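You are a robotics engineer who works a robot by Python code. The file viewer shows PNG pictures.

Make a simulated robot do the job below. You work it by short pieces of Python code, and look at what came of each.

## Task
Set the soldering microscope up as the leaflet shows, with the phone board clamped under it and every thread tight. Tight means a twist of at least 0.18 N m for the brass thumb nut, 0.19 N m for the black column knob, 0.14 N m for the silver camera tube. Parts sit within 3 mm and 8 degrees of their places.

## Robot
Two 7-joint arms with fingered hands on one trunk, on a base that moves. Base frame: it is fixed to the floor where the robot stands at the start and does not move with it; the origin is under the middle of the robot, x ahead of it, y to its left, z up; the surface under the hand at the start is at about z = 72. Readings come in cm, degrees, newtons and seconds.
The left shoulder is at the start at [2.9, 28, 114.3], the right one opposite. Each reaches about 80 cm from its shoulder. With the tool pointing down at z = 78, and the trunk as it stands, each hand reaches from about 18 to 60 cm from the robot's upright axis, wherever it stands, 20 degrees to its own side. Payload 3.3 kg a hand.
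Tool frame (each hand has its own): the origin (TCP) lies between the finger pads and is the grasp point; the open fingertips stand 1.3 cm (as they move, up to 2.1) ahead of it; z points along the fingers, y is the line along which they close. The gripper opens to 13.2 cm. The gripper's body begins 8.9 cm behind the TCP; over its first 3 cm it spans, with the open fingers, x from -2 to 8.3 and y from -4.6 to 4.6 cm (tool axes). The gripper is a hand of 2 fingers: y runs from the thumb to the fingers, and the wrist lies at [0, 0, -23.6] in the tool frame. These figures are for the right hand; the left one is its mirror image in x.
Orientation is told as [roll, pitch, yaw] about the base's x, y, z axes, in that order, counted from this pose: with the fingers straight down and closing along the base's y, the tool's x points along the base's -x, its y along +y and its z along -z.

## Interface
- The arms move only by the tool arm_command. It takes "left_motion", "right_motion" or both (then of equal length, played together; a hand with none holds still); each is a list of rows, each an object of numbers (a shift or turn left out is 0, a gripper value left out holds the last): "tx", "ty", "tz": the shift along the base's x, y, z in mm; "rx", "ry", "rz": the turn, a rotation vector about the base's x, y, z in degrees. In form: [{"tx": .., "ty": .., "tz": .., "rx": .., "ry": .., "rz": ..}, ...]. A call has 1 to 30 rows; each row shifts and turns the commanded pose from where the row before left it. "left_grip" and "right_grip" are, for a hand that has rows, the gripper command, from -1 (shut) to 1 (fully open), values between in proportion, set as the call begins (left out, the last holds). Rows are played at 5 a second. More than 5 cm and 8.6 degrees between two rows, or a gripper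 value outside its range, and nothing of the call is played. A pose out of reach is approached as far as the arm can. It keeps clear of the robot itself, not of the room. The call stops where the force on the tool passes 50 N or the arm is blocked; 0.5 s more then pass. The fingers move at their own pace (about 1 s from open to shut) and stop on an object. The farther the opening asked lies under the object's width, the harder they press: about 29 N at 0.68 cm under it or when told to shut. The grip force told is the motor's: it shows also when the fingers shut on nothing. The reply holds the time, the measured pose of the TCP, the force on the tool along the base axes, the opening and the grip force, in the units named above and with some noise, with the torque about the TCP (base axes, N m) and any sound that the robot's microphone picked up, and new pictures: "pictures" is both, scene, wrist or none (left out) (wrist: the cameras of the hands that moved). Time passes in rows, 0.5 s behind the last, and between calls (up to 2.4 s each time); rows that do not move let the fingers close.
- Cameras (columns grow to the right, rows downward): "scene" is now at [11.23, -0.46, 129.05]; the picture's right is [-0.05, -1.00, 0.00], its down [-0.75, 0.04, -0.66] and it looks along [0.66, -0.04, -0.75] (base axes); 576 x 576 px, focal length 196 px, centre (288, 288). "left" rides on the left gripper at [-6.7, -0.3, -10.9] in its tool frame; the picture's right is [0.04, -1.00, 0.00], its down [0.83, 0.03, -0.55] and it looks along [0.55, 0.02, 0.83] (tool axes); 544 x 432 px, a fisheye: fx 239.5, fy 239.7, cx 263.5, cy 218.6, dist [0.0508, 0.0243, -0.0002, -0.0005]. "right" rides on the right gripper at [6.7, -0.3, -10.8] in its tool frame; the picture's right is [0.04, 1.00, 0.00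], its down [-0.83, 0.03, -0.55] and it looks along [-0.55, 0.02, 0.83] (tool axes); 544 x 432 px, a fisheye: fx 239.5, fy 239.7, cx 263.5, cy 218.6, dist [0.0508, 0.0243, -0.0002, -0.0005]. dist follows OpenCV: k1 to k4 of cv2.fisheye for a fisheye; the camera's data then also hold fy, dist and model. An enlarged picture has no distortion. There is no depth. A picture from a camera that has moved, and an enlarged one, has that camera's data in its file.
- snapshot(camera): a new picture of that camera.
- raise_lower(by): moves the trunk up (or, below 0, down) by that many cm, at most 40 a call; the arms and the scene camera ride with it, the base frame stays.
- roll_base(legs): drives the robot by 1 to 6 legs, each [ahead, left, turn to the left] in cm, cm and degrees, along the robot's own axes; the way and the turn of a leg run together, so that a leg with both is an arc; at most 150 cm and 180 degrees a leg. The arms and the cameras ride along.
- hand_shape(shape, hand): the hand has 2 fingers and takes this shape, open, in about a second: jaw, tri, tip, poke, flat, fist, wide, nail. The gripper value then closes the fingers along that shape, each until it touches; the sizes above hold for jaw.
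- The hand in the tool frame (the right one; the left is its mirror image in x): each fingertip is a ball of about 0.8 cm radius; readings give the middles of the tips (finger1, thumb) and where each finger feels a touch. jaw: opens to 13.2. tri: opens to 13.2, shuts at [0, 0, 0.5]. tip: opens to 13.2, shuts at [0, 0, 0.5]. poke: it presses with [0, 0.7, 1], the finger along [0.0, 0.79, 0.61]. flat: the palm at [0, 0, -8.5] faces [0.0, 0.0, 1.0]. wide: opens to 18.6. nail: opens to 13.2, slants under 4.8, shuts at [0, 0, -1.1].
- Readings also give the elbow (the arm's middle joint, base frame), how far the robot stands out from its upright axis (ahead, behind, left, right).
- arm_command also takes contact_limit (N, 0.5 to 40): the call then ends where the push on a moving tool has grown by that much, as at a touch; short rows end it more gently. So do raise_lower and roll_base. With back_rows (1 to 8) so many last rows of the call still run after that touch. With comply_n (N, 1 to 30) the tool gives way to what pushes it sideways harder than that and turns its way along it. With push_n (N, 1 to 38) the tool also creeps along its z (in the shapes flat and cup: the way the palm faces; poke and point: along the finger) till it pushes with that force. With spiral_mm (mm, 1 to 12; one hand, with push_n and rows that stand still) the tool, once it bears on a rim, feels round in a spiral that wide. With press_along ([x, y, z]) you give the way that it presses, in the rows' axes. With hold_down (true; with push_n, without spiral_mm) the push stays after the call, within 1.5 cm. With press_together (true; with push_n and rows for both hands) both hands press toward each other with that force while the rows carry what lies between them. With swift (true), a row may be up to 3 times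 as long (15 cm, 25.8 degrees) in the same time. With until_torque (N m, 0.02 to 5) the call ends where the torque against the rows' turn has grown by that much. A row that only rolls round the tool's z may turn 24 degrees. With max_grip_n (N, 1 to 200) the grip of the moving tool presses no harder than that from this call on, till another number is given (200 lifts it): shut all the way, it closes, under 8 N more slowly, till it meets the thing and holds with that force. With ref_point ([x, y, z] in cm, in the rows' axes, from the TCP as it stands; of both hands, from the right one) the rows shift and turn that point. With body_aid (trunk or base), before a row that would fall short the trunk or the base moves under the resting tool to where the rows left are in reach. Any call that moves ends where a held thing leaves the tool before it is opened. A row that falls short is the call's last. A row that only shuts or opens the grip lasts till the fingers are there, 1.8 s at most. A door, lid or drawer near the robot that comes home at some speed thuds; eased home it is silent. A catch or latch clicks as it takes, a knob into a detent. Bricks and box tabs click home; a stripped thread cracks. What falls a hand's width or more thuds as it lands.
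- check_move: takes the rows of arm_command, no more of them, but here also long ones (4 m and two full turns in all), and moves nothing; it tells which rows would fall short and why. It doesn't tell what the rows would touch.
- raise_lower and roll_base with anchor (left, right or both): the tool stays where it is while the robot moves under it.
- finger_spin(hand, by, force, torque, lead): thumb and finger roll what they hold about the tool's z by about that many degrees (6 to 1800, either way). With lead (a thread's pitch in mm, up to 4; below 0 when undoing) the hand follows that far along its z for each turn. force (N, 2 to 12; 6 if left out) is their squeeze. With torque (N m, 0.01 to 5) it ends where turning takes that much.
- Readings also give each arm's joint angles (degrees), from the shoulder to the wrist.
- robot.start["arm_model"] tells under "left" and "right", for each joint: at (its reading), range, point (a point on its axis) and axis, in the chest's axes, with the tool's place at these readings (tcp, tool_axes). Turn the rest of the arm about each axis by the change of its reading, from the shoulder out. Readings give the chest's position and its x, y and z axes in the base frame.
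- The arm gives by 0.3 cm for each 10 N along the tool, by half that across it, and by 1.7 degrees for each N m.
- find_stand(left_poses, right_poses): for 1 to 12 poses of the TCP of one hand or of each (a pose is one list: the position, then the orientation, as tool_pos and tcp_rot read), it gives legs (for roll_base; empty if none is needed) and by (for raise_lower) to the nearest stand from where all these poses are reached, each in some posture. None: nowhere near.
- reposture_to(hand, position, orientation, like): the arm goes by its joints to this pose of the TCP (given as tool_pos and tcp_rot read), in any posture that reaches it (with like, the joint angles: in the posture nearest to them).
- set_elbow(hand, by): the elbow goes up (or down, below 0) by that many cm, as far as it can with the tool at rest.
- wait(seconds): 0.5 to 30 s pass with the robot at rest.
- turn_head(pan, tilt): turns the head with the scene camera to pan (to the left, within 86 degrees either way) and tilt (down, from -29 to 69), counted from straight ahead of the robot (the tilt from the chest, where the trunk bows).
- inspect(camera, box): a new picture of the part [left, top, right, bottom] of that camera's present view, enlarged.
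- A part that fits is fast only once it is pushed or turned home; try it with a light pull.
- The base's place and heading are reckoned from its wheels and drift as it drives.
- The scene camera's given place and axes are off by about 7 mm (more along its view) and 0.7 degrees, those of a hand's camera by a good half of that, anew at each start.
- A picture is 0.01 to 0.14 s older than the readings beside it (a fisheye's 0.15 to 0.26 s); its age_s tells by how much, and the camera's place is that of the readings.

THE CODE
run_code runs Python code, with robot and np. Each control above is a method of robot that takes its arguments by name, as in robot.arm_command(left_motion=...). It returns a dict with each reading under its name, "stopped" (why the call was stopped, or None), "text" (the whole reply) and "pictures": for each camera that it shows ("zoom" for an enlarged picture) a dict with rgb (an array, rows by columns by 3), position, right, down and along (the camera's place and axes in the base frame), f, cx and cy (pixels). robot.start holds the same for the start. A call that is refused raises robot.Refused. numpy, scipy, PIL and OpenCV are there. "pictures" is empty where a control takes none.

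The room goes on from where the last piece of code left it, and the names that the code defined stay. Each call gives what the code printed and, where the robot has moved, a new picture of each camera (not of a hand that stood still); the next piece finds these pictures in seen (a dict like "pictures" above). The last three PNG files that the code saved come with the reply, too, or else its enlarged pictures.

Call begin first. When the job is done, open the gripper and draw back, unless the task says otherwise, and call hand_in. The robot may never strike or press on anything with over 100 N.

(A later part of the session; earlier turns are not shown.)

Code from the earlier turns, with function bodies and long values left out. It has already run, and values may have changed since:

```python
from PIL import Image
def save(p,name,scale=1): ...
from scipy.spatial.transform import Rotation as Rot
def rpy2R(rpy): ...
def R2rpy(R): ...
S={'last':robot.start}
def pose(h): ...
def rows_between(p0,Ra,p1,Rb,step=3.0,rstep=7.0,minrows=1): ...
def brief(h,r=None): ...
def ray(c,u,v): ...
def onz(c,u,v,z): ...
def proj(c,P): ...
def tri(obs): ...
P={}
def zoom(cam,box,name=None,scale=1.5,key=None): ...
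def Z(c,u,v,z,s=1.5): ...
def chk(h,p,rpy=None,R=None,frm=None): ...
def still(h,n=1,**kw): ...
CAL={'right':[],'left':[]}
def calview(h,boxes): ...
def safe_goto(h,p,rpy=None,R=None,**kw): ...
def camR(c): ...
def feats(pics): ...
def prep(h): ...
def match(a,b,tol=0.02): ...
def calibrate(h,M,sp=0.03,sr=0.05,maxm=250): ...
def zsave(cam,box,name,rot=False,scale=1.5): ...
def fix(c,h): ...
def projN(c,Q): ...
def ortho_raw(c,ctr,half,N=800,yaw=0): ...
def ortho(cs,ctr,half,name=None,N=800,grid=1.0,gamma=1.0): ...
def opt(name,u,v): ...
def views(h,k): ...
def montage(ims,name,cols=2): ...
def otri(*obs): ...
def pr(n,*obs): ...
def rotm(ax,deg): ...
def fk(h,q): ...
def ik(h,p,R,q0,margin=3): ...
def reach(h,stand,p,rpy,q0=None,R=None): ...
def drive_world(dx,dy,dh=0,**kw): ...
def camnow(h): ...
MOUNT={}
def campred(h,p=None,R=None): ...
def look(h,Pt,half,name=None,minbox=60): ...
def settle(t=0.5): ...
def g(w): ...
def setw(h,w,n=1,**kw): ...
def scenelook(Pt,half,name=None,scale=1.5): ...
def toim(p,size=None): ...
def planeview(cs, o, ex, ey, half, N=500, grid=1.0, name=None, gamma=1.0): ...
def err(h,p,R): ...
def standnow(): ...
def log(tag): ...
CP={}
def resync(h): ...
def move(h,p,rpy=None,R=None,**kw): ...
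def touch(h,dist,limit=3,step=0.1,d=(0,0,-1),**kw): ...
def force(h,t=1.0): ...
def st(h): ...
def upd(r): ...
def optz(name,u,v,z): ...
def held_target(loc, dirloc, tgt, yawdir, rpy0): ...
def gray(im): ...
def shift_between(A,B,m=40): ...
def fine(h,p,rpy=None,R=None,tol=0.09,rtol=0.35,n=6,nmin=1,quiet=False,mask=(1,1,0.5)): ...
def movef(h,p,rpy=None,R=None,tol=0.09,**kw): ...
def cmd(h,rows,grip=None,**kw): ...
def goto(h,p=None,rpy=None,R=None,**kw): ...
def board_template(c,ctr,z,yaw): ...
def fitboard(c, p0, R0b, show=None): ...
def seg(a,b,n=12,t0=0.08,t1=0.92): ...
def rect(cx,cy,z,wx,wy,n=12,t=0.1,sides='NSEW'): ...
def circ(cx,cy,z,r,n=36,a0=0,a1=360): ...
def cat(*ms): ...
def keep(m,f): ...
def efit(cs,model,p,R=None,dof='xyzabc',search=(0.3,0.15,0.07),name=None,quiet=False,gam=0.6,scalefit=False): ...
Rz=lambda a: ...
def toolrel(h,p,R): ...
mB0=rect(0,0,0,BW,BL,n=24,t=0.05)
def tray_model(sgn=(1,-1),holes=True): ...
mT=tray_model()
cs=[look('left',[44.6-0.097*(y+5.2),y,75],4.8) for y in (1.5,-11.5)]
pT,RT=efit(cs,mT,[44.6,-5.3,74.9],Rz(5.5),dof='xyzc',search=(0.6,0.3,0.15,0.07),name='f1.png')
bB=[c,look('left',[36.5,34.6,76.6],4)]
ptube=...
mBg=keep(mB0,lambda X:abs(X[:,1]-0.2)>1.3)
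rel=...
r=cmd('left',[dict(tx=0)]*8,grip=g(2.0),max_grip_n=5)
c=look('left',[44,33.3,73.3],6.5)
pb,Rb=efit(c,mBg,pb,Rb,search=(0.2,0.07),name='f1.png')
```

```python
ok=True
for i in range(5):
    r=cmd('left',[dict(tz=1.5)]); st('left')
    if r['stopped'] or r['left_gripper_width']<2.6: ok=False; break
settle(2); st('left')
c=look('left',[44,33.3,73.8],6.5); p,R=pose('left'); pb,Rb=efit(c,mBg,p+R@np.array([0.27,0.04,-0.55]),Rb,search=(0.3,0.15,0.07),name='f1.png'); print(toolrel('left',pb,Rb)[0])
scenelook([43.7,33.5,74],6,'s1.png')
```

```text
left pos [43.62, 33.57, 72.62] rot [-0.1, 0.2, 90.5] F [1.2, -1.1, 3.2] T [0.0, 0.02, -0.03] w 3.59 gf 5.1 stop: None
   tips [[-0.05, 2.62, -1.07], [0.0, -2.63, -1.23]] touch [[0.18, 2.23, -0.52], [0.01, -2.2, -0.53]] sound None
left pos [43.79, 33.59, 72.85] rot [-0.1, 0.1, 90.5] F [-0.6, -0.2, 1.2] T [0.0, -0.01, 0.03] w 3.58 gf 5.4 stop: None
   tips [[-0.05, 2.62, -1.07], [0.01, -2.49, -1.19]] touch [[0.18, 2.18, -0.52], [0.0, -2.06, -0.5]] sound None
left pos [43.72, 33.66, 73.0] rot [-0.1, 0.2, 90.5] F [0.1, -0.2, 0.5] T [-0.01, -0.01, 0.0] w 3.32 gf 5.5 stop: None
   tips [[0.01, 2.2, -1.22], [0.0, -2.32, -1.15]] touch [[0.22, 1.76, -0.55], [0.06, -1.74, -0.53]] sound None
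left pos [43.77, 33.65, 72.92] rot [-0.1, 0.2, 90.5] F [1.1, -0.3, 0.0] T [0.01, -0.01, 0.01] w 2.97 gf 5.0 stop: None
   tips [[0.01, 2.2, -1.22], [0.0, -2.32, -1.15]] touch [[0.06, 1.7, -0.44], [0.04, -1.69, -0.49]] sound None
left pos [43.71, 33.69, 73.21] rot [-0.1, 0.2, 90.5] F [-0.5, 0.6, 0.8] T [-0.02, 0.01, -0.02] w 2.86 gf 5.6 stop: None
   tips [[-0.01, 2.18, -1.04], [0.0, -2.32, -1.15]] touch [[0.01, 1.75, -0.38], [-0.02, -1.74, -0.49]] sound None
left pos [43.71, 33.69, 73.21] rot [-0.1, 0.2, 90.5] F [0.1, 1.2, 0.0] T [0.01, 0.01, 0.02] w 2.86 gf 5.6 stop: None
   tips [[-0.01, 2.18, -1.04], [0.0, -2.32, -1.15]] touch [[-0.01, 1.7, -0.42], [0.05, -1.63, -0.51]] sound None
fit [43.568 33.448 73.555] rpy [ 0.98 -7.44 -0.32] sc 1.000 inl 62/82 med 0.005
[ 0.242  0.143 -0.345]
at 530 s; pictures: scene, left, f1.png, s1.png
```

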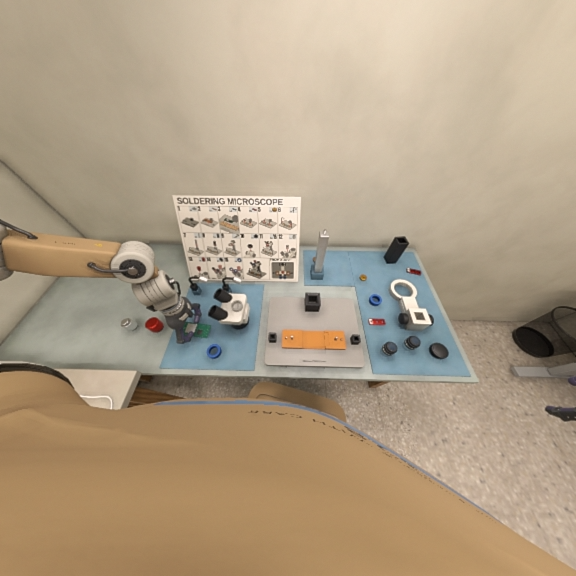

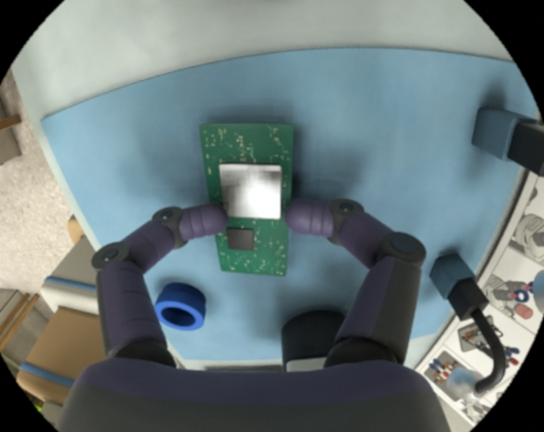

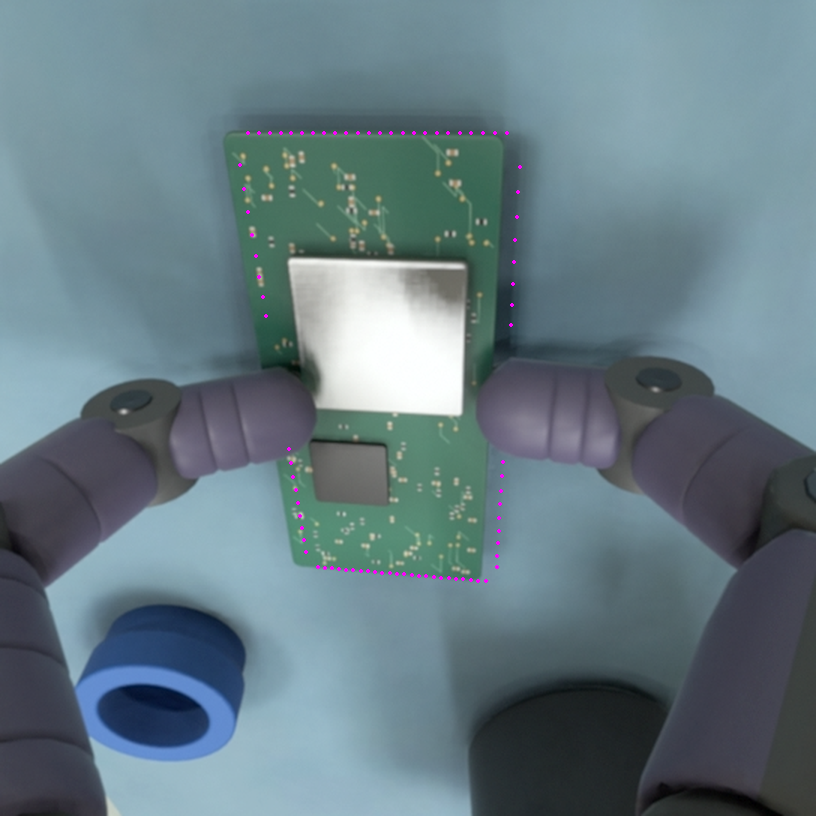

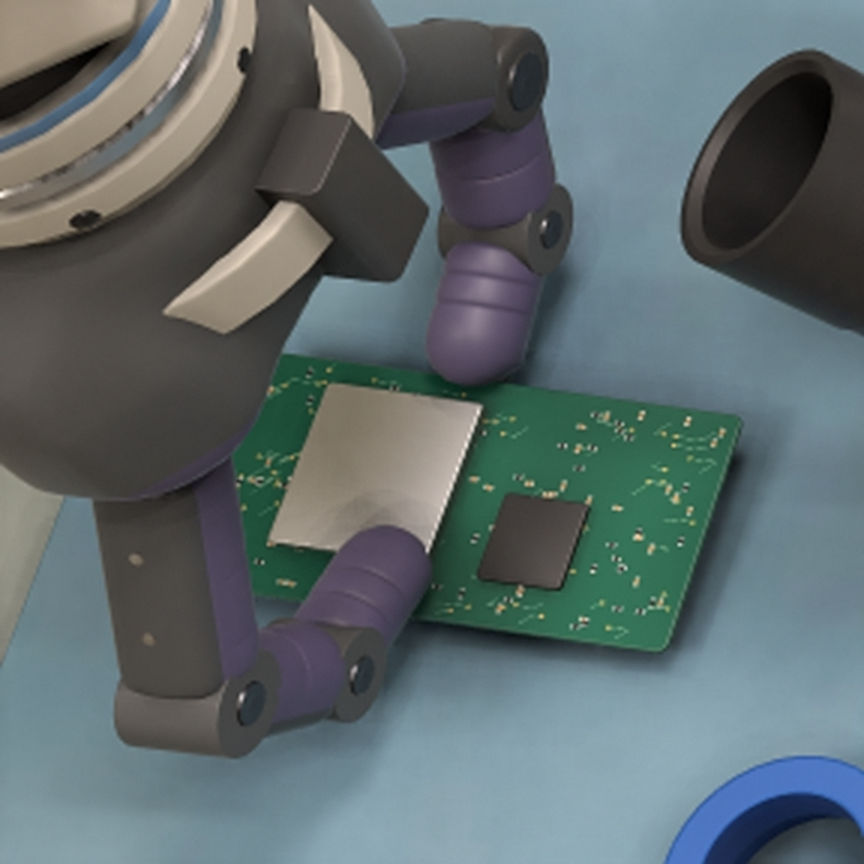

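```python
def boardfit(rel,Rrel,name=None,search=(0.25,0.12,0.06)):
    p,R=pose('left'); c=look('left',p+R@rel,6.5)
    pb,Rb=efit(c,mBg,p+R@rel,R@Rrel,search=search,name=name,quiet=False); a,b=toolrel('left',pb,Rb); print('   rel',a,'t',S['last']['time_s'],'w',S['last']['left_gripper_width']); return a,b
p,R=pose('left')
rel,Rrel=toolrel('left',pb+np.array([-0.25,0,0]),Rb)
rel,Rrel=boardfit(rel,Rrel)
cmd('left',[dict(tz=2)]*2); st('left'); rel,Rrel=boardfit(rel,Rrel)
for i in range(2):
    settle(4); rel,Rrel=boardfit(rel,Rrel,name='f1.png')
st('left')
scenelook([43.7,33.5,74],6,'s1.png')
```

```text
fit [43.273 33.434 73.481] rpy [ 0.79 -6.75 -0.99] sc 1.000 inl 73/82 med 0.004
   rel [ 0.253  0.439 -0.271] t 529.7 w 2.86
left pos [43.76, 33.55, 73.53] rot [-0.1, 0.2, 90.5] F [-0.9, -0.6, 0.2] T [-0.01, 0.03, 0.02] w 2.86 gf 5.1 stop: None
   tips [[-0.01, 2.18, -1.04], [0.05, -2.28, -1.12]] touch [[0.01, 1.71, -0.41], [0.05, -1.83, -0.42]] sound None
fit [43.372 33.287 73.67 ] rpy [-2.68 -6.57  0.3 ] sc 1.000 inl 52/82 med 0.004
   rel [ 0.26  0.39 -0.14] t 530.6 w 2.86
fit [43.48  33.463 74.064] rpy [ 0.84 -5.22 -0.93] sc 1.000 inl 72/82 med 0.004
   rel [ 0.137  0.25  -0.544] t 534.6 w 2.86
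fit [43.489 33.466 74.069] rpy [ 0.83 -5.24 -0.91] sc 1.000 inl 70/82 med 0.003
   rel [ 0.134  0.241 -0.549] t 538.6 w 2.86
left pos [43.73, 33.6, 73.52] rot [-0.1, 0.2, 90.5] F [-0.6, 0.4, -0.1] T [0.02, -0.02, -0.03] w 2.86 gf 4.9 stop: None
   tips [[-0.01, 2.18, -1.04], [0.05, -2.28, -1.12]] touch [[-0.03, 1.74, -0.45], [0.06, -1.81, -0.35]] sound None
at 539 s; pictures: scene, left, f1.png, s1.png
```

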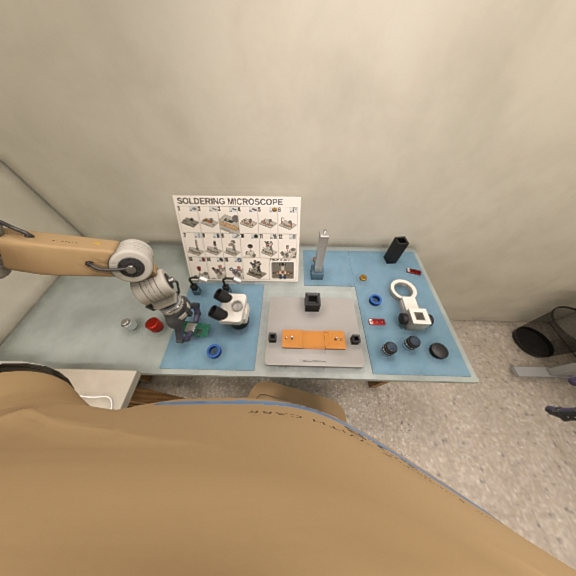

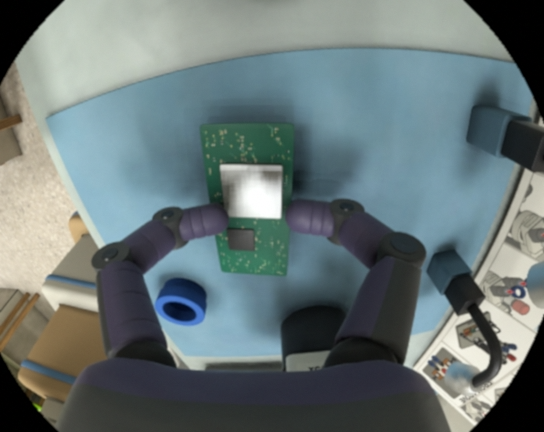

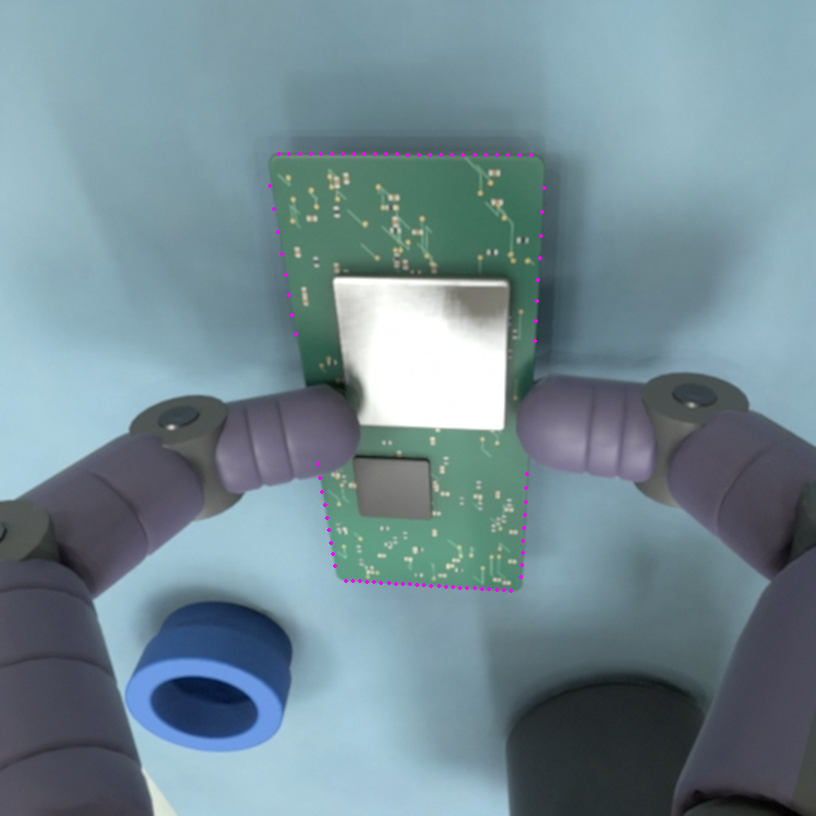

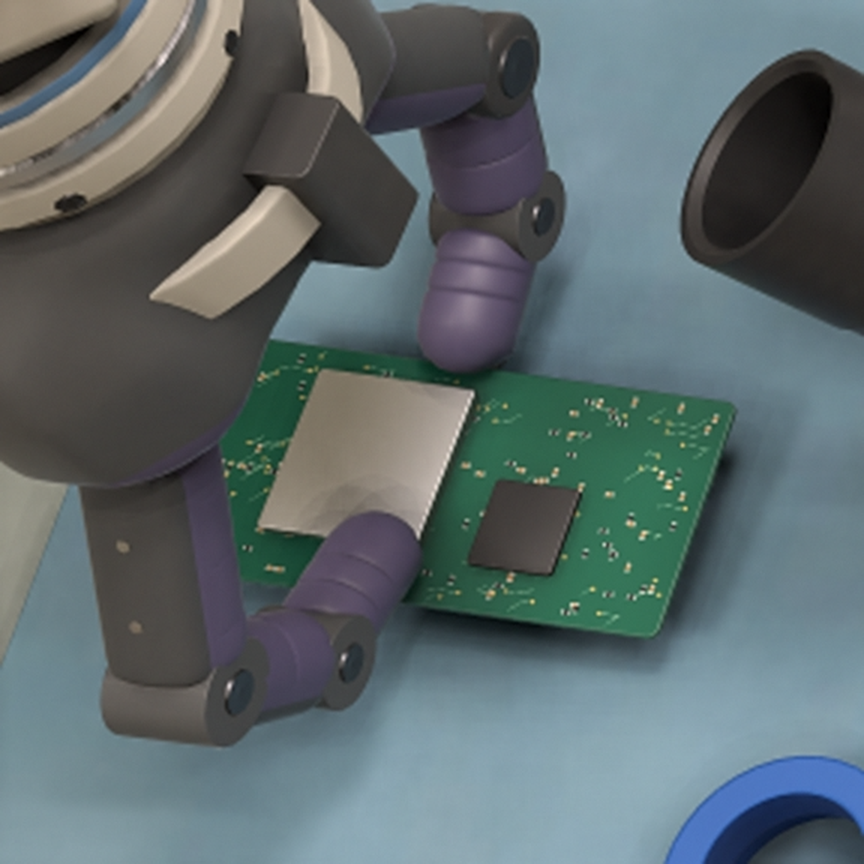

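```python
p,R=pose('left')
for half in (6,6.5,7.5,9):
    c=look('left',p+R@rel,half); pb,Rb=efit(c,mBg,p+R@rel,R@Rrel,search=(0.25,0.12,0.06),quiet=True); print(half,c['f'],c['cx'],c['cy'],toolrel('left',pb,Rb)[0],Rot.from_matrix(Rb).as_euler('xyz',degrees=True))
c=camnow('left'); print(projN(c,pb+np.array([[2.17,4.78,0],[-2.17,4.78,0],[-2.17,-4.78,0],[2.17,-4.78,0]])@Rb.T))
a=Image.fromarray(np.asarray(c['rgb']).astype(np.uint8)).crop((160,100,360,300)).resize((800,800),Image.BICUBIC); a.save('a.png')
```

```text
6 489.3 304.2 288.3 [ 0.135  0.241 -0.549] [ 0.842 -5.235 -0.878]
6.5 439.9 303.7 286.1 [ 0.135  0.24  -0.547] [ 0.811 -5.222 -0.906]
7.5 359.0 300.9 285.0 [ 0.127  0.241 -0.55 ] [ 0.843 -5.252 -0.924]
9 267.5 297.7 285.2 [ 0.129  0.242 -0.56 ] [ 0.989 -5.304 -0.937]
[[294.526 123.697]
 [198.521 124.744]
 [221.438 272.012]
 [286.517 276.283]]
at 539 s; pictures: a.png
```

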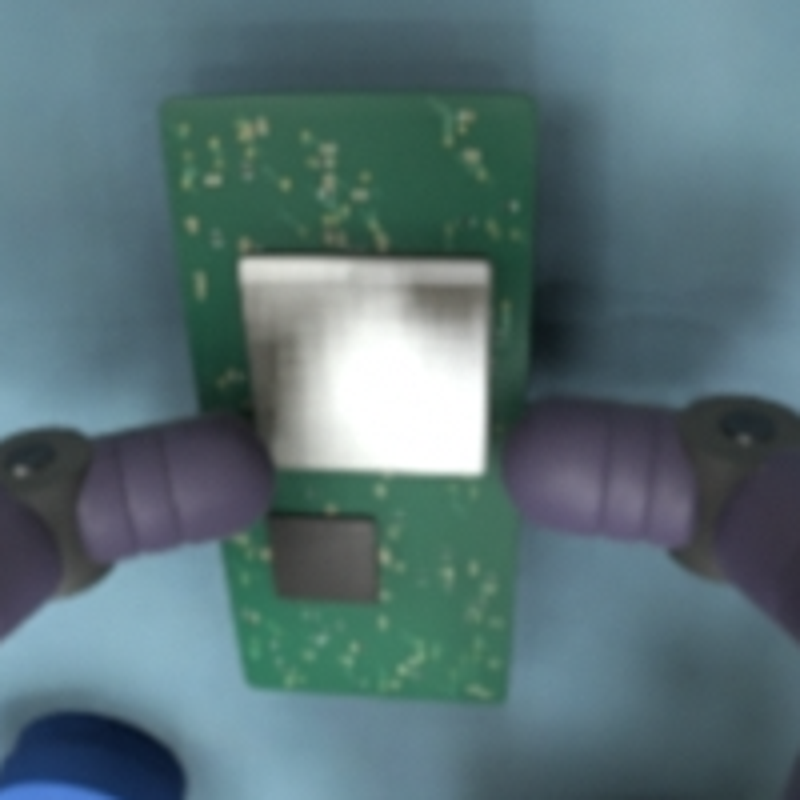

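```python
c=camnow('left'); cp=campred('left'); print(c['position'],cp['position'],c['along'],cp['along'])
for h in ('left','right'):
    print(np.array([x['R'].T@(x['pc']-x['p']) for x in CAL[h]]).std(0))
for k in ('l1.png',):
    pass
for cc in [bB[0],bB[1]]+cs+[c]:
    if 'tool' in cc:
        p_,R_=cc['tool']; print(R_.T@(cc['position']-p_),R_.T@cc['along'])
settle(); c=look('left',p+R@rel,6.5); p_,R_=c['tool']; print(R_.T@(c['position']-p_),R_.T@c['along'])
rel,Rrel=boardfit(rel,Rrel)
```

```text
[44.472 40.298 84.877] [44.317 40.191 84.678] [-0.02  -0.553 -0.833] [-0.017 -0.555 -0.831]
[0.082 0.094 0.057]
[0.143 0.1   0.092]
[ -6.631  -0.469 -11.125] [0.554 0.021 0.833]
[ -6.631  -0.469 -11.125] [0.554 0.021 0.833]
[ -6.587  -0.683 -11.182] [0.554 0.022 0.832]
[ -6.587  -0.683 -11.182] [0.554 0.022 0.832]
[ -6.652  -0.81  -11.379] [0.55  0.026 0.835]
fit [43.48  33.466 74.07 ] rpy [ 0.84 -5.21 -0.89] sc 1.000 inl 75/82 med 0.004
   rel [ 0.134  0.25  -0.55 ] t 539.1 w 2.86
at 539 s; pictures: scene, 960_zoom.png, 961_zoom.png
```

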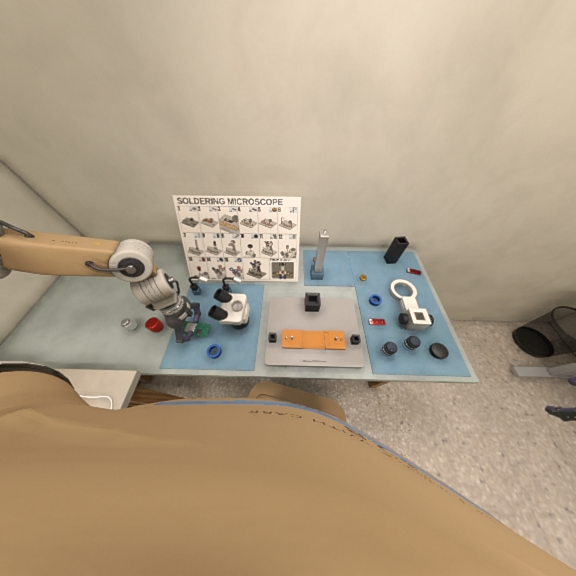

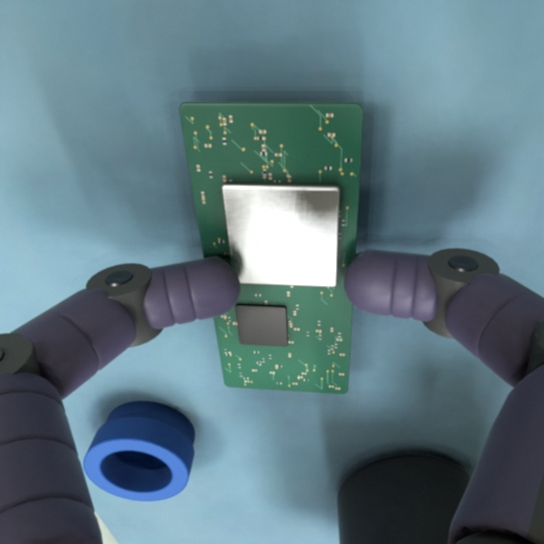

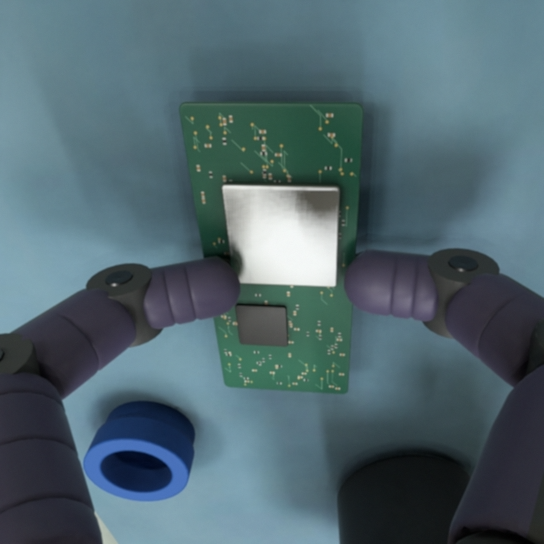

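```python
MS={h:[(x['R'].T@x['Rc'],x['R'].T@(x['pc']-x['p'])) for x in CAL[h]] for h in ('left','right')}
_lastcam={}
def rmean(Rs,w=None): return Rot.from_matrix(np.array(Rs)).mean(weights=w).as_matrix()
def est_pose(h,craw=None):
    p,R=pose(h); ps=[p];Rs=[R];w=[1.0]
    if craw is not None:
        Rc=camR(craw); pc=np.array(craw['position'],float); key=tuple(np.round(pc,1))
        if _lastcam.get(h)!=key and np.linalg.norm(R.T@(pc-p)-MOUNT[h][1])<0.5:
            _lastcam[h]=key; MS[h].append((R.T@Rc,R.T@(pc-p)))
        Rt=Rc@MOUNT[h][0].T; ps.append(pc-R@MOUNT[h][1]); Rs.append(Rt); w.append(1.0)
    pm=np.average(ps,0,w); Rm=rmean(Rs,w)
    if np.linalg.norm(CP[h]['p']-pm)<0.3: pm=(pm+CP[h]['p'])/2
    if np.degrees(Rot.from_matrix(CP[h]['R']@Rm.T).magnitude())<0.6: Rm=rmean([Rm,CP[h]['R']])
    return pm,Rm
def tie(h,craw):
    p,R=est_pose(h,craw); Rc=R@MOUNT[h][0]
    c=dict(craw); c['position']=p+R@MOUNT[h][1]; c['right'],c['down'],c['along']=Rc[:,0],Rc[:,1],Rc[:,2]
    c=fix(c,h); c['tool']=(p,R); S['est_'+h]=(p,R); return c
def look(h,Pt,half,name=None,minbox=60):
    c=campred(h); Pt=np.array(Pt,float); uv=projN(c,Pt); d=np.linalg.norm(Pt-c['position'])
    hp=int(min(max(minbox/2,240*half/d),215))
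    u=int(np.clip(uv[0],hp,544-hp)); v=int(np.clip(uv[1],hp,432-hp))
    p=tie(h,robot.inspect(camera=h,box=[u-hp,v-hp,u+hp,v+hp])['pictures']['zoom'])
    if name: save(p,name,1.5); P[name]=p
    return p
def toolrel(h,p,R=np.eye(3)):
    pt,Rt=S['est_'+h]; return Rt.T@(p-pt),Rt.T@R
def boardfit(rel,Rrel,name=None,search=(0.25,0.12,0.06)):
    p,R=pose('left'); c=look('left',p+R@rel,6.5); p,R=c['tool']
    pb,Rb=efit(c,mBg,p+R@rel,R@Rrel,search=search,name=name,quiet=False); a,b=toolrel('left',pb,Rb); print('   rel',a,'t',S['last']['time_s'],'w',S['last']['left_gripper_width']); return a,b
print(MOUNT['left'][1],MOUNT['right'][1])
rel=rel+np.array([0.08,0.15,0.2]); rel,Rrel=boardfit(rel,Rrel)
for k in range(2):
    r=cmd('left',[dict(tz=6),dict(tz=-6),dict(tz=6),dict(tz=-6),dict(ty=6),dict(ty=-6),dict(tx=5),dict(tx=-5)]); settle(3); rel,Rrel=boardfit(rel,Rrel,name='f1.png')
st('left')
```

```text
[ -6.641  -0.293 -10.852] [  6.609  -0.187 -10.775]
fit [43.422 33.353 74.008] rpy [ 0.82 -5.28 -0.83] sc 1.000 inl 71/82 med 0.004
   rel [ 0.269  0.36  -0.368] t 539.1 w 2.86
fit [43.463 33.354 74.016] rpy [ 0.77 -5.11 -0.79] sc 1.000 inl 73/82 med 0.004
   rel [ 0.269  0.356 -0.365] t 544.0 w 2.86
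fit [43.437 33.444 74.051] rpy [ 0.75 -5.08 -0.75] sc 1.000 inl 72/82 med 0.003
   rel [ 0.269  0.355 -0.366] t 548.9 w 2.86
left pos [43.78, 33.77, 73.67] rot [-0.1, 0.2, 90.5] F [0.4, 0.7, -0.1] T [0.02, 0.01, -0.03] w 2.86 gf 5.1 stop: None
   tips [[0.01, 2.21, -1.23], [0.05, -2.28, -1.12]] touch [[-0.01, 1.72, -0.46], [0.06, -1.82, -0.4]] sound None
at 549 s; pictures: scene, f1.png
```

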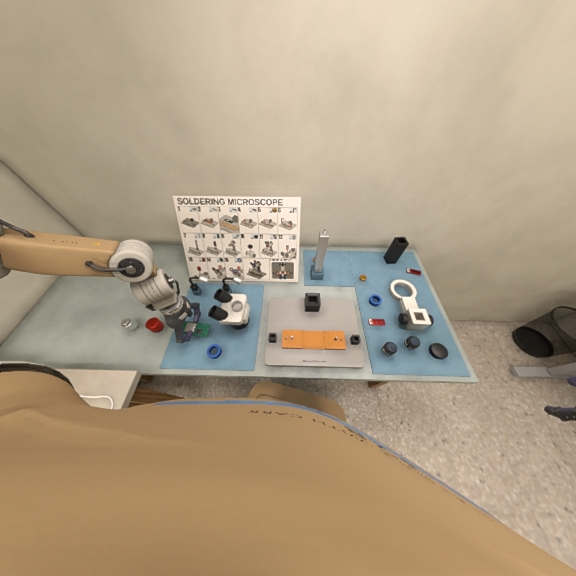

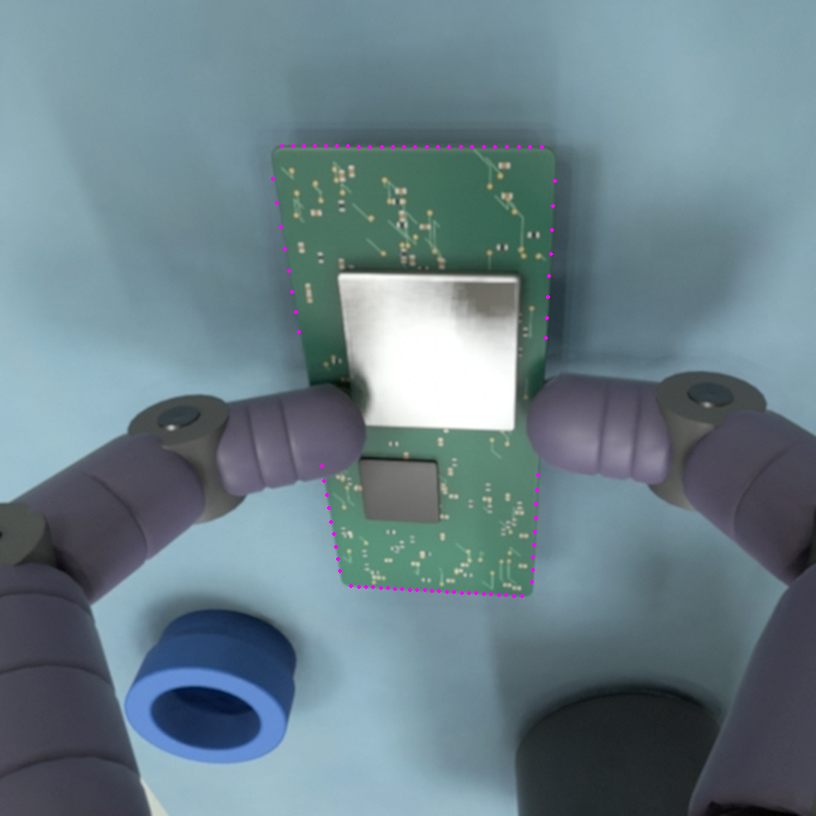

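```python
def tool_for(rel,Rrel,pobj,Robj):
    Rt=Robj@Rrel.T; return np.array(pobj)-Rt@rel,Rt
pt,Rt=tool_for(rel,Rrel,[44.53,-5.12,77.6],Rz(5.8)); print(pt,R2rpy(Rt))
print(chk('left',pt,R=Rt)[:100], chk('left',pt-[0,0,3],R=Rt)[:100], chk('left',pt+[0,0,11],R=Rt)[:100])
move('left',[43.7,33.6,77],step=0.7); settle(); rel,Rrel=boardfit(rel,Rrel)
move('left',[43.7,33.6,88.3],step=1.0)
move('left',[pt[0],pt[1]+6,88.3],step=1.3)
move('left',[pt[0],pt[1],82],R=Rt,step=1.0)
move('left',pt,R=Rt,step=0.8); settle(); st('left')
rel,Rrel=boardfit(rel,Rrel)
def trayfit(h,name=None,search=(0.4,0.2,0.07),model=None):
    global pT,RT
    cs=[look(h,pT+RT@np.array([0,y,0]),4.3) for y in (6.8,-6.8)]
    pT,RT=efit(cs,mT if model is None else model,pT,RT,dof='xyzc',search=search,name=name); return cs
cs=trayfit('left','f1.png')
```

```text
[44.816 -4.818 77.201] [ 5.072  0.729 97.066]
every row is in reach
left fingertips at the last pose, as now bent (base frame): [[42.8, -5.2, 78.6 every row is in reach
left fingertips at the last pose, as now bent (base frame): [[42.8, -5.2, 75.6 every row is in reach
left fingertips at the last pose, as now bent (base frame): [[42.8, -5.2, 89.6
fit [43.35  33.329 77.429] rpy [ 0.47 -5.11 -0.8 ] sc 1.000 inl 68/82 med 0.003
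   rel [ 0.238  0.346 -0.375] t 550.8 w 2.86
left pos [44.97, -4.68, 77.13] rot [5.1, 0.7, 97.3] F [0.9, -0.5, -0.1] T [0.01, 0.0, 0.02] w 2.88 gf 4.5 stop: None
   tips [[0.01, 2.21, -1.23], [0.05, -2.28, -1.12]] touch [[0.07, 1.67, -0.34], [0.0, -1.8, -0.37]] sound None
fit [44.637 -4.985 77.55 ] rpy [-0.14  0.03  6.02] sc 1.000 inl 74/82 med 0.002
   rel [ 0.26   0.346 -0.369] t 564.4 w 2.88
fit [44.553 -5.082 74.945] rpy [0.   0.   5.79] sc 1.000 inl 67/152 med 0.005
at 564 s; pictures: scene, left, f1.png
```

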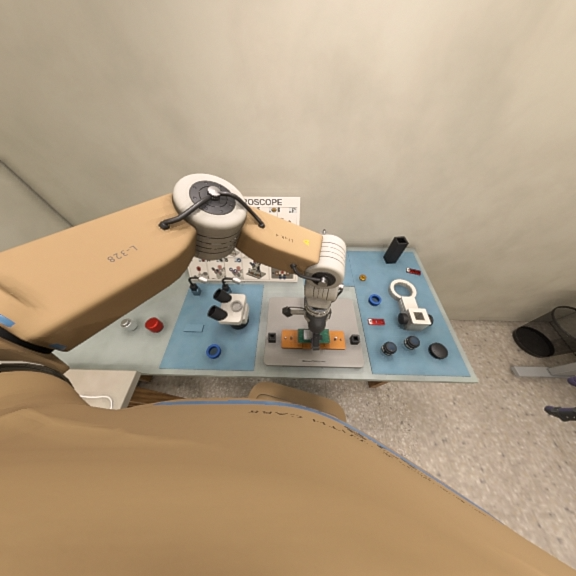

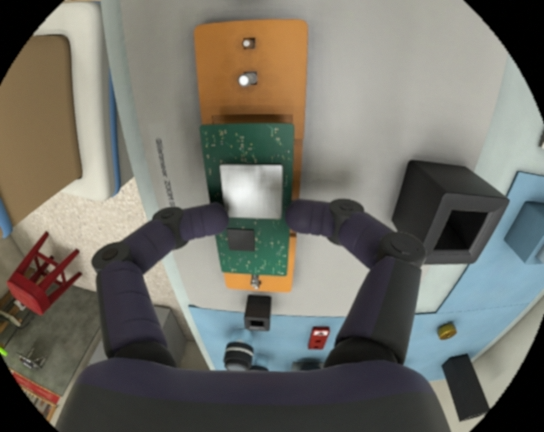

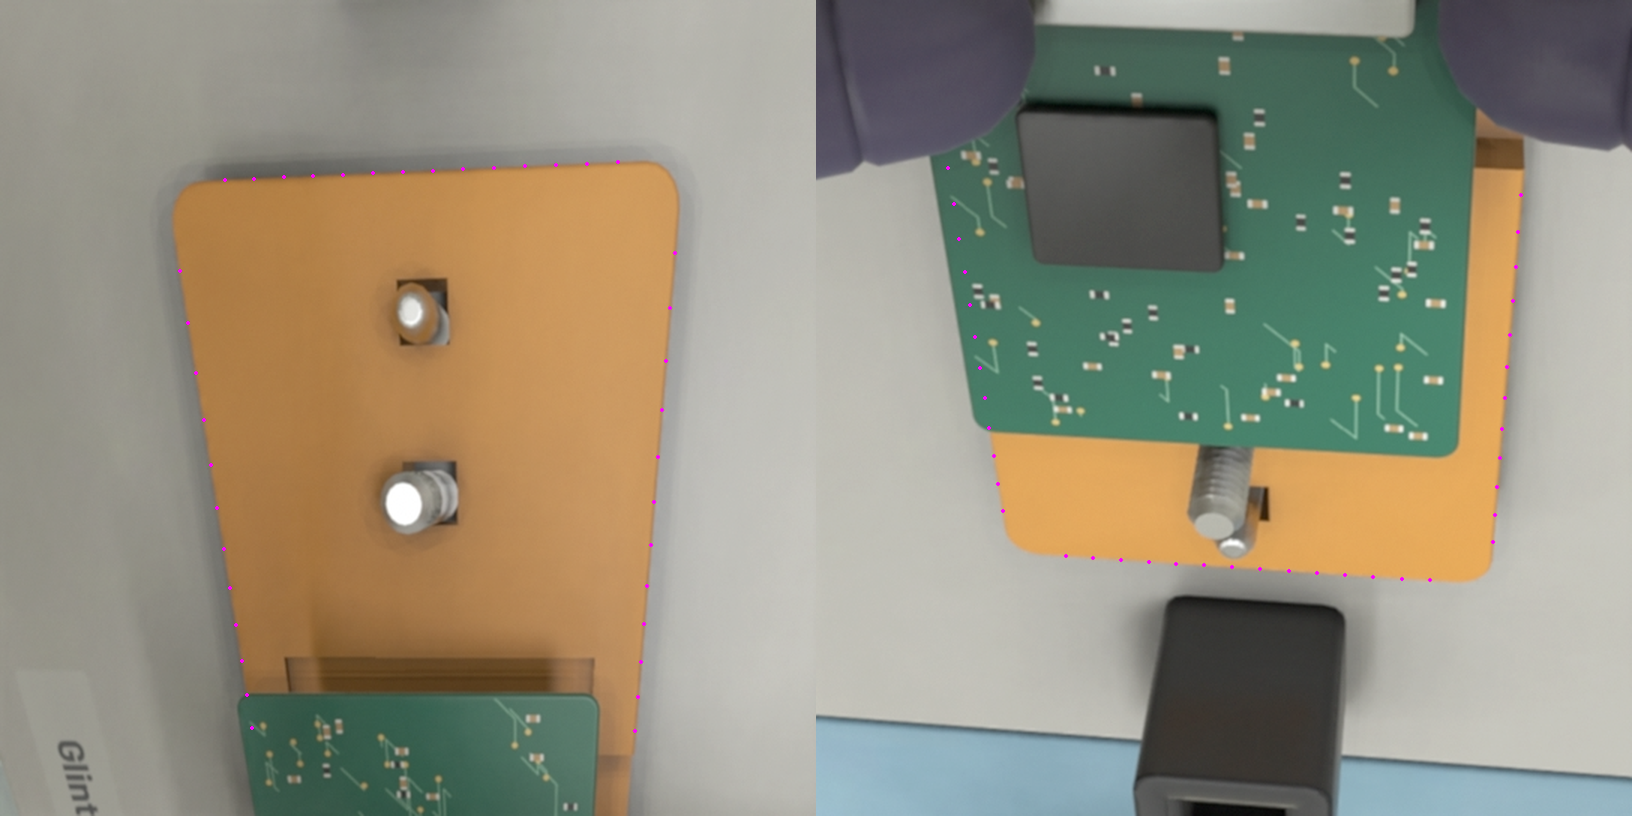

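```python
def step(h,d=(0,0,0),rv=(0,0,0),n=None,**kw):
    d=np.array(d,float); rv=np.array(rv,float)
    if n is None: n=int(max(1,np.ceil(np.linalg.norm(d)/0.5),np.ceil(np.linalg.norm(rv)/3)))
    return cmd(h,[dict(tx=float(d[0]*10/n),ty=float(d[1]*10/n),tz=float(d[2]*10/n),rx=float(rv[0]/n),ry=float(rv[1]/n),rz=float(rv[2]/n))]*n,**kw)
def yawof(R): return float(np.degrees(np.arctan2(R[1,0],R[0,0])))
def board_vs_tray(name=None):
    global rel,Rrel
    settle(); rel,Rrel=boardfit(rel,Rrel,search=(0.12,0.05)); p,R=S['est_left']; pb,Rb=p+R@rel,R@Rrel
    cs=trayfit('left',name,search=(0.25,0.12,0.06)); d=pT-pb; print('to go',d,'yaw',yawof(RT)-yawof(Rb)); return d,yawof(RT)-yawof(Rb),cs
step('left',[-0.084,-0.097,-2.15],[0,0,-0.23])
d,dy,cs=board_vs_tray()
montage([toim(c,700) for c in cs],'m1.png')
```

```text
fit [44.474 -5.197 75.437] rpy [-0.1  -0.1   5.66] sc 1.000 inl 80/82 med 0.004
   rel [ 0.25   0.345 -0.376] t 566.2 w 2.88
fit [44.563 -5.066 74.899] rpy [0.   0.   5.88] sc 1.000 inl 76/152 med 0.004
to go [ 0.089  0.131 -0.537] yaw 0.2200134622964871
at 566 s; pictures: scene, left, m1.png
```

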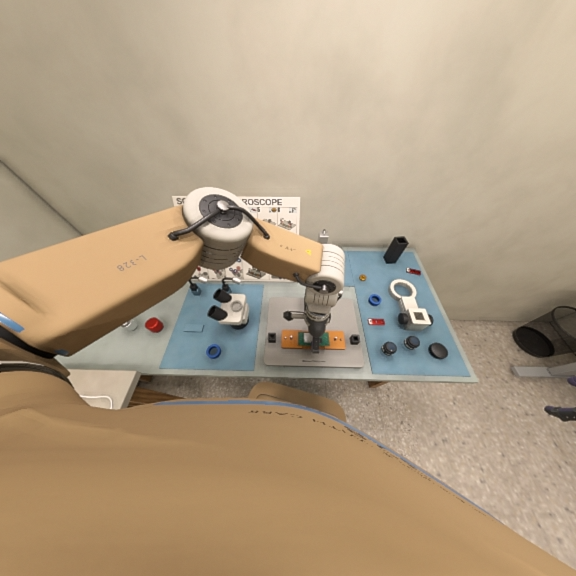

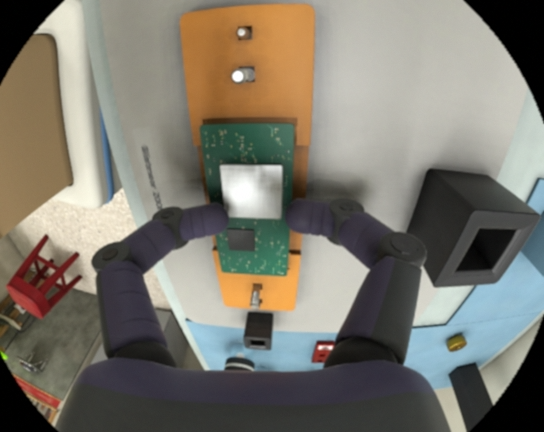

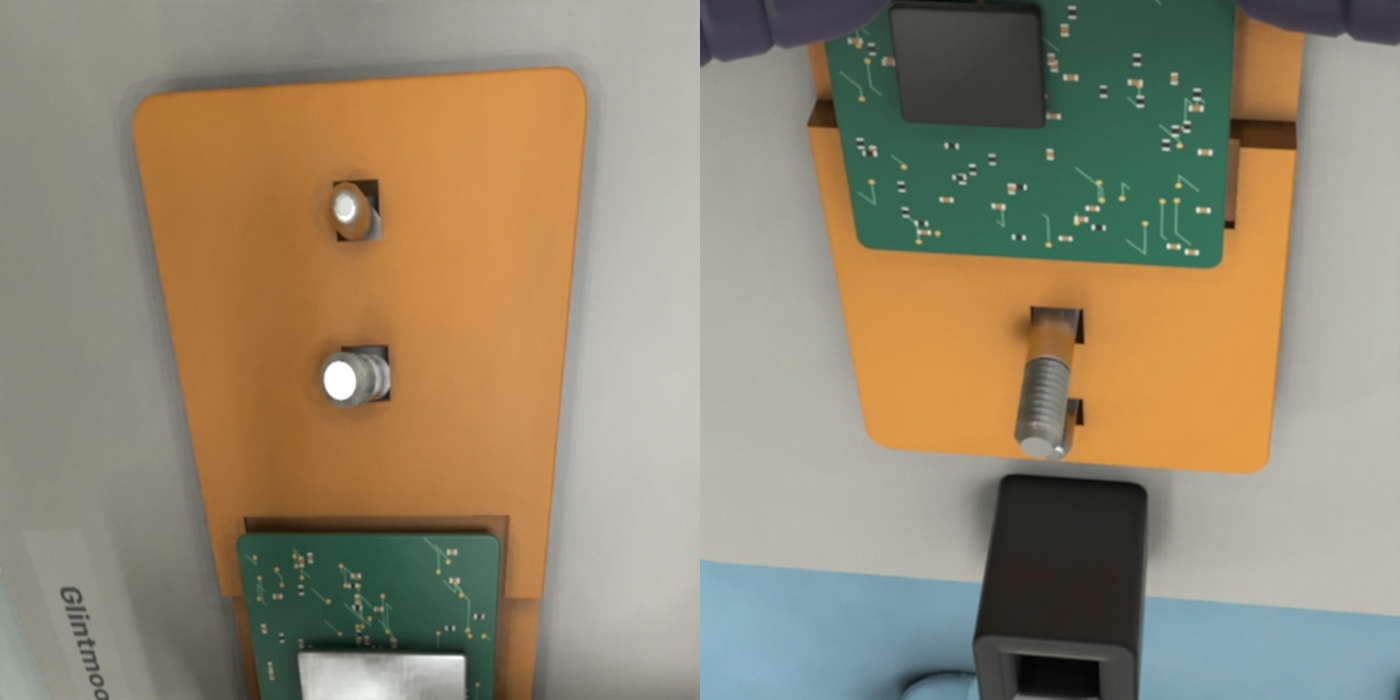

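```python
for it in range(6):
    dz=d[2]+0.30
    step('left',[d[0],d[1],dz if abs(dz)>0.05 else 0],[0,0,dy if abs(dy)>0.3 else 0])
    d,dy,cs=board_vs_tray()
    if np.hypot(d[0],d[1])<0.035: break
montage([toim(c,700) for c in cs],'m1.png')
```

```text
fit [44.628 -5.025 75.261] rpy [ 0.03 -0.08  5.64] sc 1.000 inl 78/82 med 0.004
   rel [ 0.25   0.344 -0.39 ] t 567.4 w 2.88
fit [44.555 -5.064 74.891] rpy [0.   0.   5.88] sc 1.000 inl 76/152 med 0.002
to go [-0.073 -0.039 -0.37 ] yaw 0.23974711379213787
fit [44.6   -5.045 75.235] rpy [ 0.03 -0.08  5.65] sc 1.000 inl 77/82 med 0.004
   rel [ 0.25   0.344 -0.389] t 568.1 w 2.88
fit [44.531 -5.082 74.861] rpy [0.   0.   5.89] sc 1.000 inl 76/152 med 0.002
to go [-0.069 -0.037 -0.373] yaw 0.24069193532924427
fit [44.626 -5.184 75.08 ] rpy [ 0.12 -0.02  5.63] sc 1.000 inl 78/82 med 0.004
   rel [ 0.264  0.344 -0.385] t 569.0 w 2.88
fit [44.575 -5.176 74.856] rpy [0.   0.   5.89] sc 1.000 inl 75/152 med 0.002
to go [-0.051  0.008 -0.225] yaw 0.2569347012685279
fit [44.476 -5.212 75.18 ] rpy [-0.04 -0.11  5.63] sc 1.000 inl 77/82 med 0.004
   rel [ 0.262  0.346 -0.376] t 570.1 w 2.88
fit [44.598 -5.139 74.885] rpy [0.  0.  5.9] sc 1.000 inl 76/152 med 0.001
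to go [ 0.122  0.073 -0.295] yaw 0.2728185374380727
fit [44.559 -5.097 75.211] rpy [-0.08 -0.05  5.64] sc 1.000 inl 76/82 med 0.003
   rel [ 0.25   0.343 -0.382] t 571.0 w 2.88
fit [44.606 -5.113 74.853] rpy [0.   0.   5.89] sc 1.000 inl 76/152 med 0.002
to go [ 0.047 -0.017 -0.358] yaw 0.2529995402114791
fit [44.618 -5.088 75.177] rpy [-0.02  0.01  5.66] sc 1.000 inl 77/82 med 0.003
   rel [ 0.267  0.345 -0.372] t 571.9 w 2.88
fit [44.594 -5.166 74.869] rpy [0.   0.   5.88] sc 1.000 inl 76/152 med 0.002
to go [-0.025 -0.079 -0.308] yaw 0.21897402577494418
at 572 s; pictures: scene, m1.png
```

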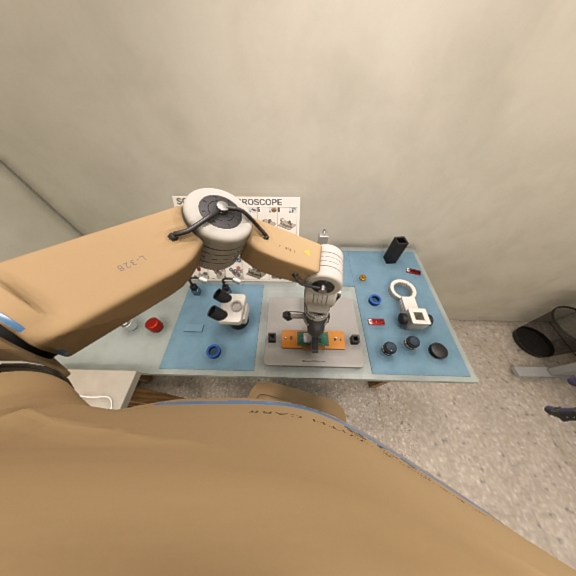

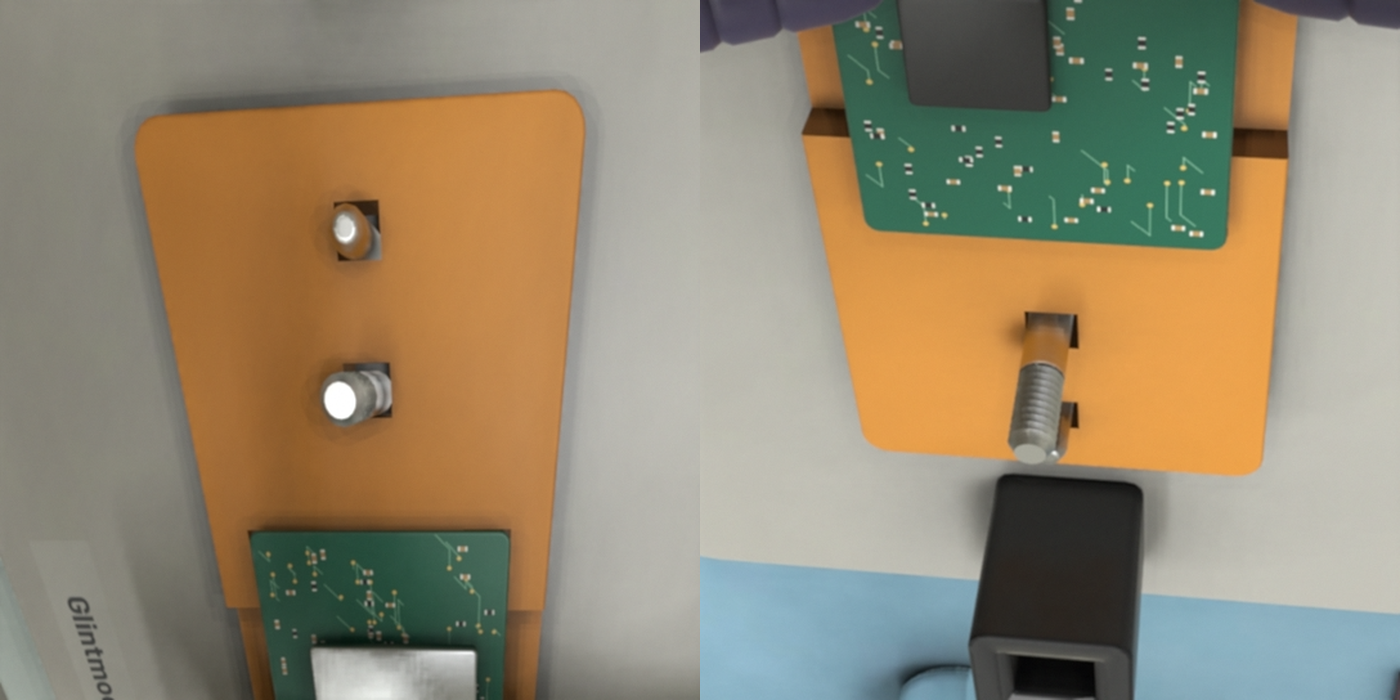

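```python
step('left',[-0.045,-0.022,-0.1],[0,0,0.22]); d,dy,cs=board_vs_tray()
if np.hypot(d[0],d[1])>0.06:
    step('left',[d[0]*0.4,d[1]*0.4,0.15]); step('left',[0,0,-0.15]); d,dy,cs=board_vs_tray()
r=still('left',6,push_n=1.5); st('left'); d,dy,cs=board_vs_tray()
montage([toim(c,700) for c in cs],'m1.png')
scenelook([44.6,-5.1,75],7,'s1.png')
```

```text
fit [44.579 -5.038 75.039] rpy [ 0.46 -0.02  6.04] sc 1.000 inl 71/82 med 0.004
   rel [ 0.218  0.344 -0.459] t 573.0 w 2.88
fit [44.563 -5.121 74.858] rpy [0.   0.   5.96] sc 1.000 inl 75/152 med 0.002
to go [-0.016 -0.084 -0.181] yaw -0.08297359950333849
fit [44.653 -5.185 75.064] rpy [ 0.11 -0.2   5.72] sc 1.000 inl 70/82 med 0.003
   rel [ 0.27   0.354 -0.376] t 574.5 w 2.88
fit [44.575 -5.157 74.847] rpy [0.   0.   5.97] sc 1.000 inl 76/152 med 0.002
to go [-0.078  0.027 -0.217] yaw 0.2520841890909251
left pos [44.76, -4.85, 74.37] rot [5.2, 0.6, 96.8] F [0.4, 0.1, 0.2] T [0.0, 0.01, 0.02] w 2.88 gf 5.0 stop: None
   tips [[0.0, 2.18, -1.11], [0.05, -2.28, -1.12]] touch [[-0.1, 1.67, -0.38], [0.09, -1.85, -0.42]] sound None
fit [44.475 -5.078 74.857] rpy [-0.12  0.12  5.74] sc 1.000 inl 73/82 med 0.002
   rel [ 0.207  0.382 -0.429] t 576.4 w 2.85
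fit [44.492 -5.108 74.817] rpy [0.   0.   5.82] sc 1.000 inl 75/152 med 0.004
to go [ 0.016 -0.03  -0.039] yaw 0.07818718949796999
at 576 s; pictures: scene, left, m1.png, s1.png
```

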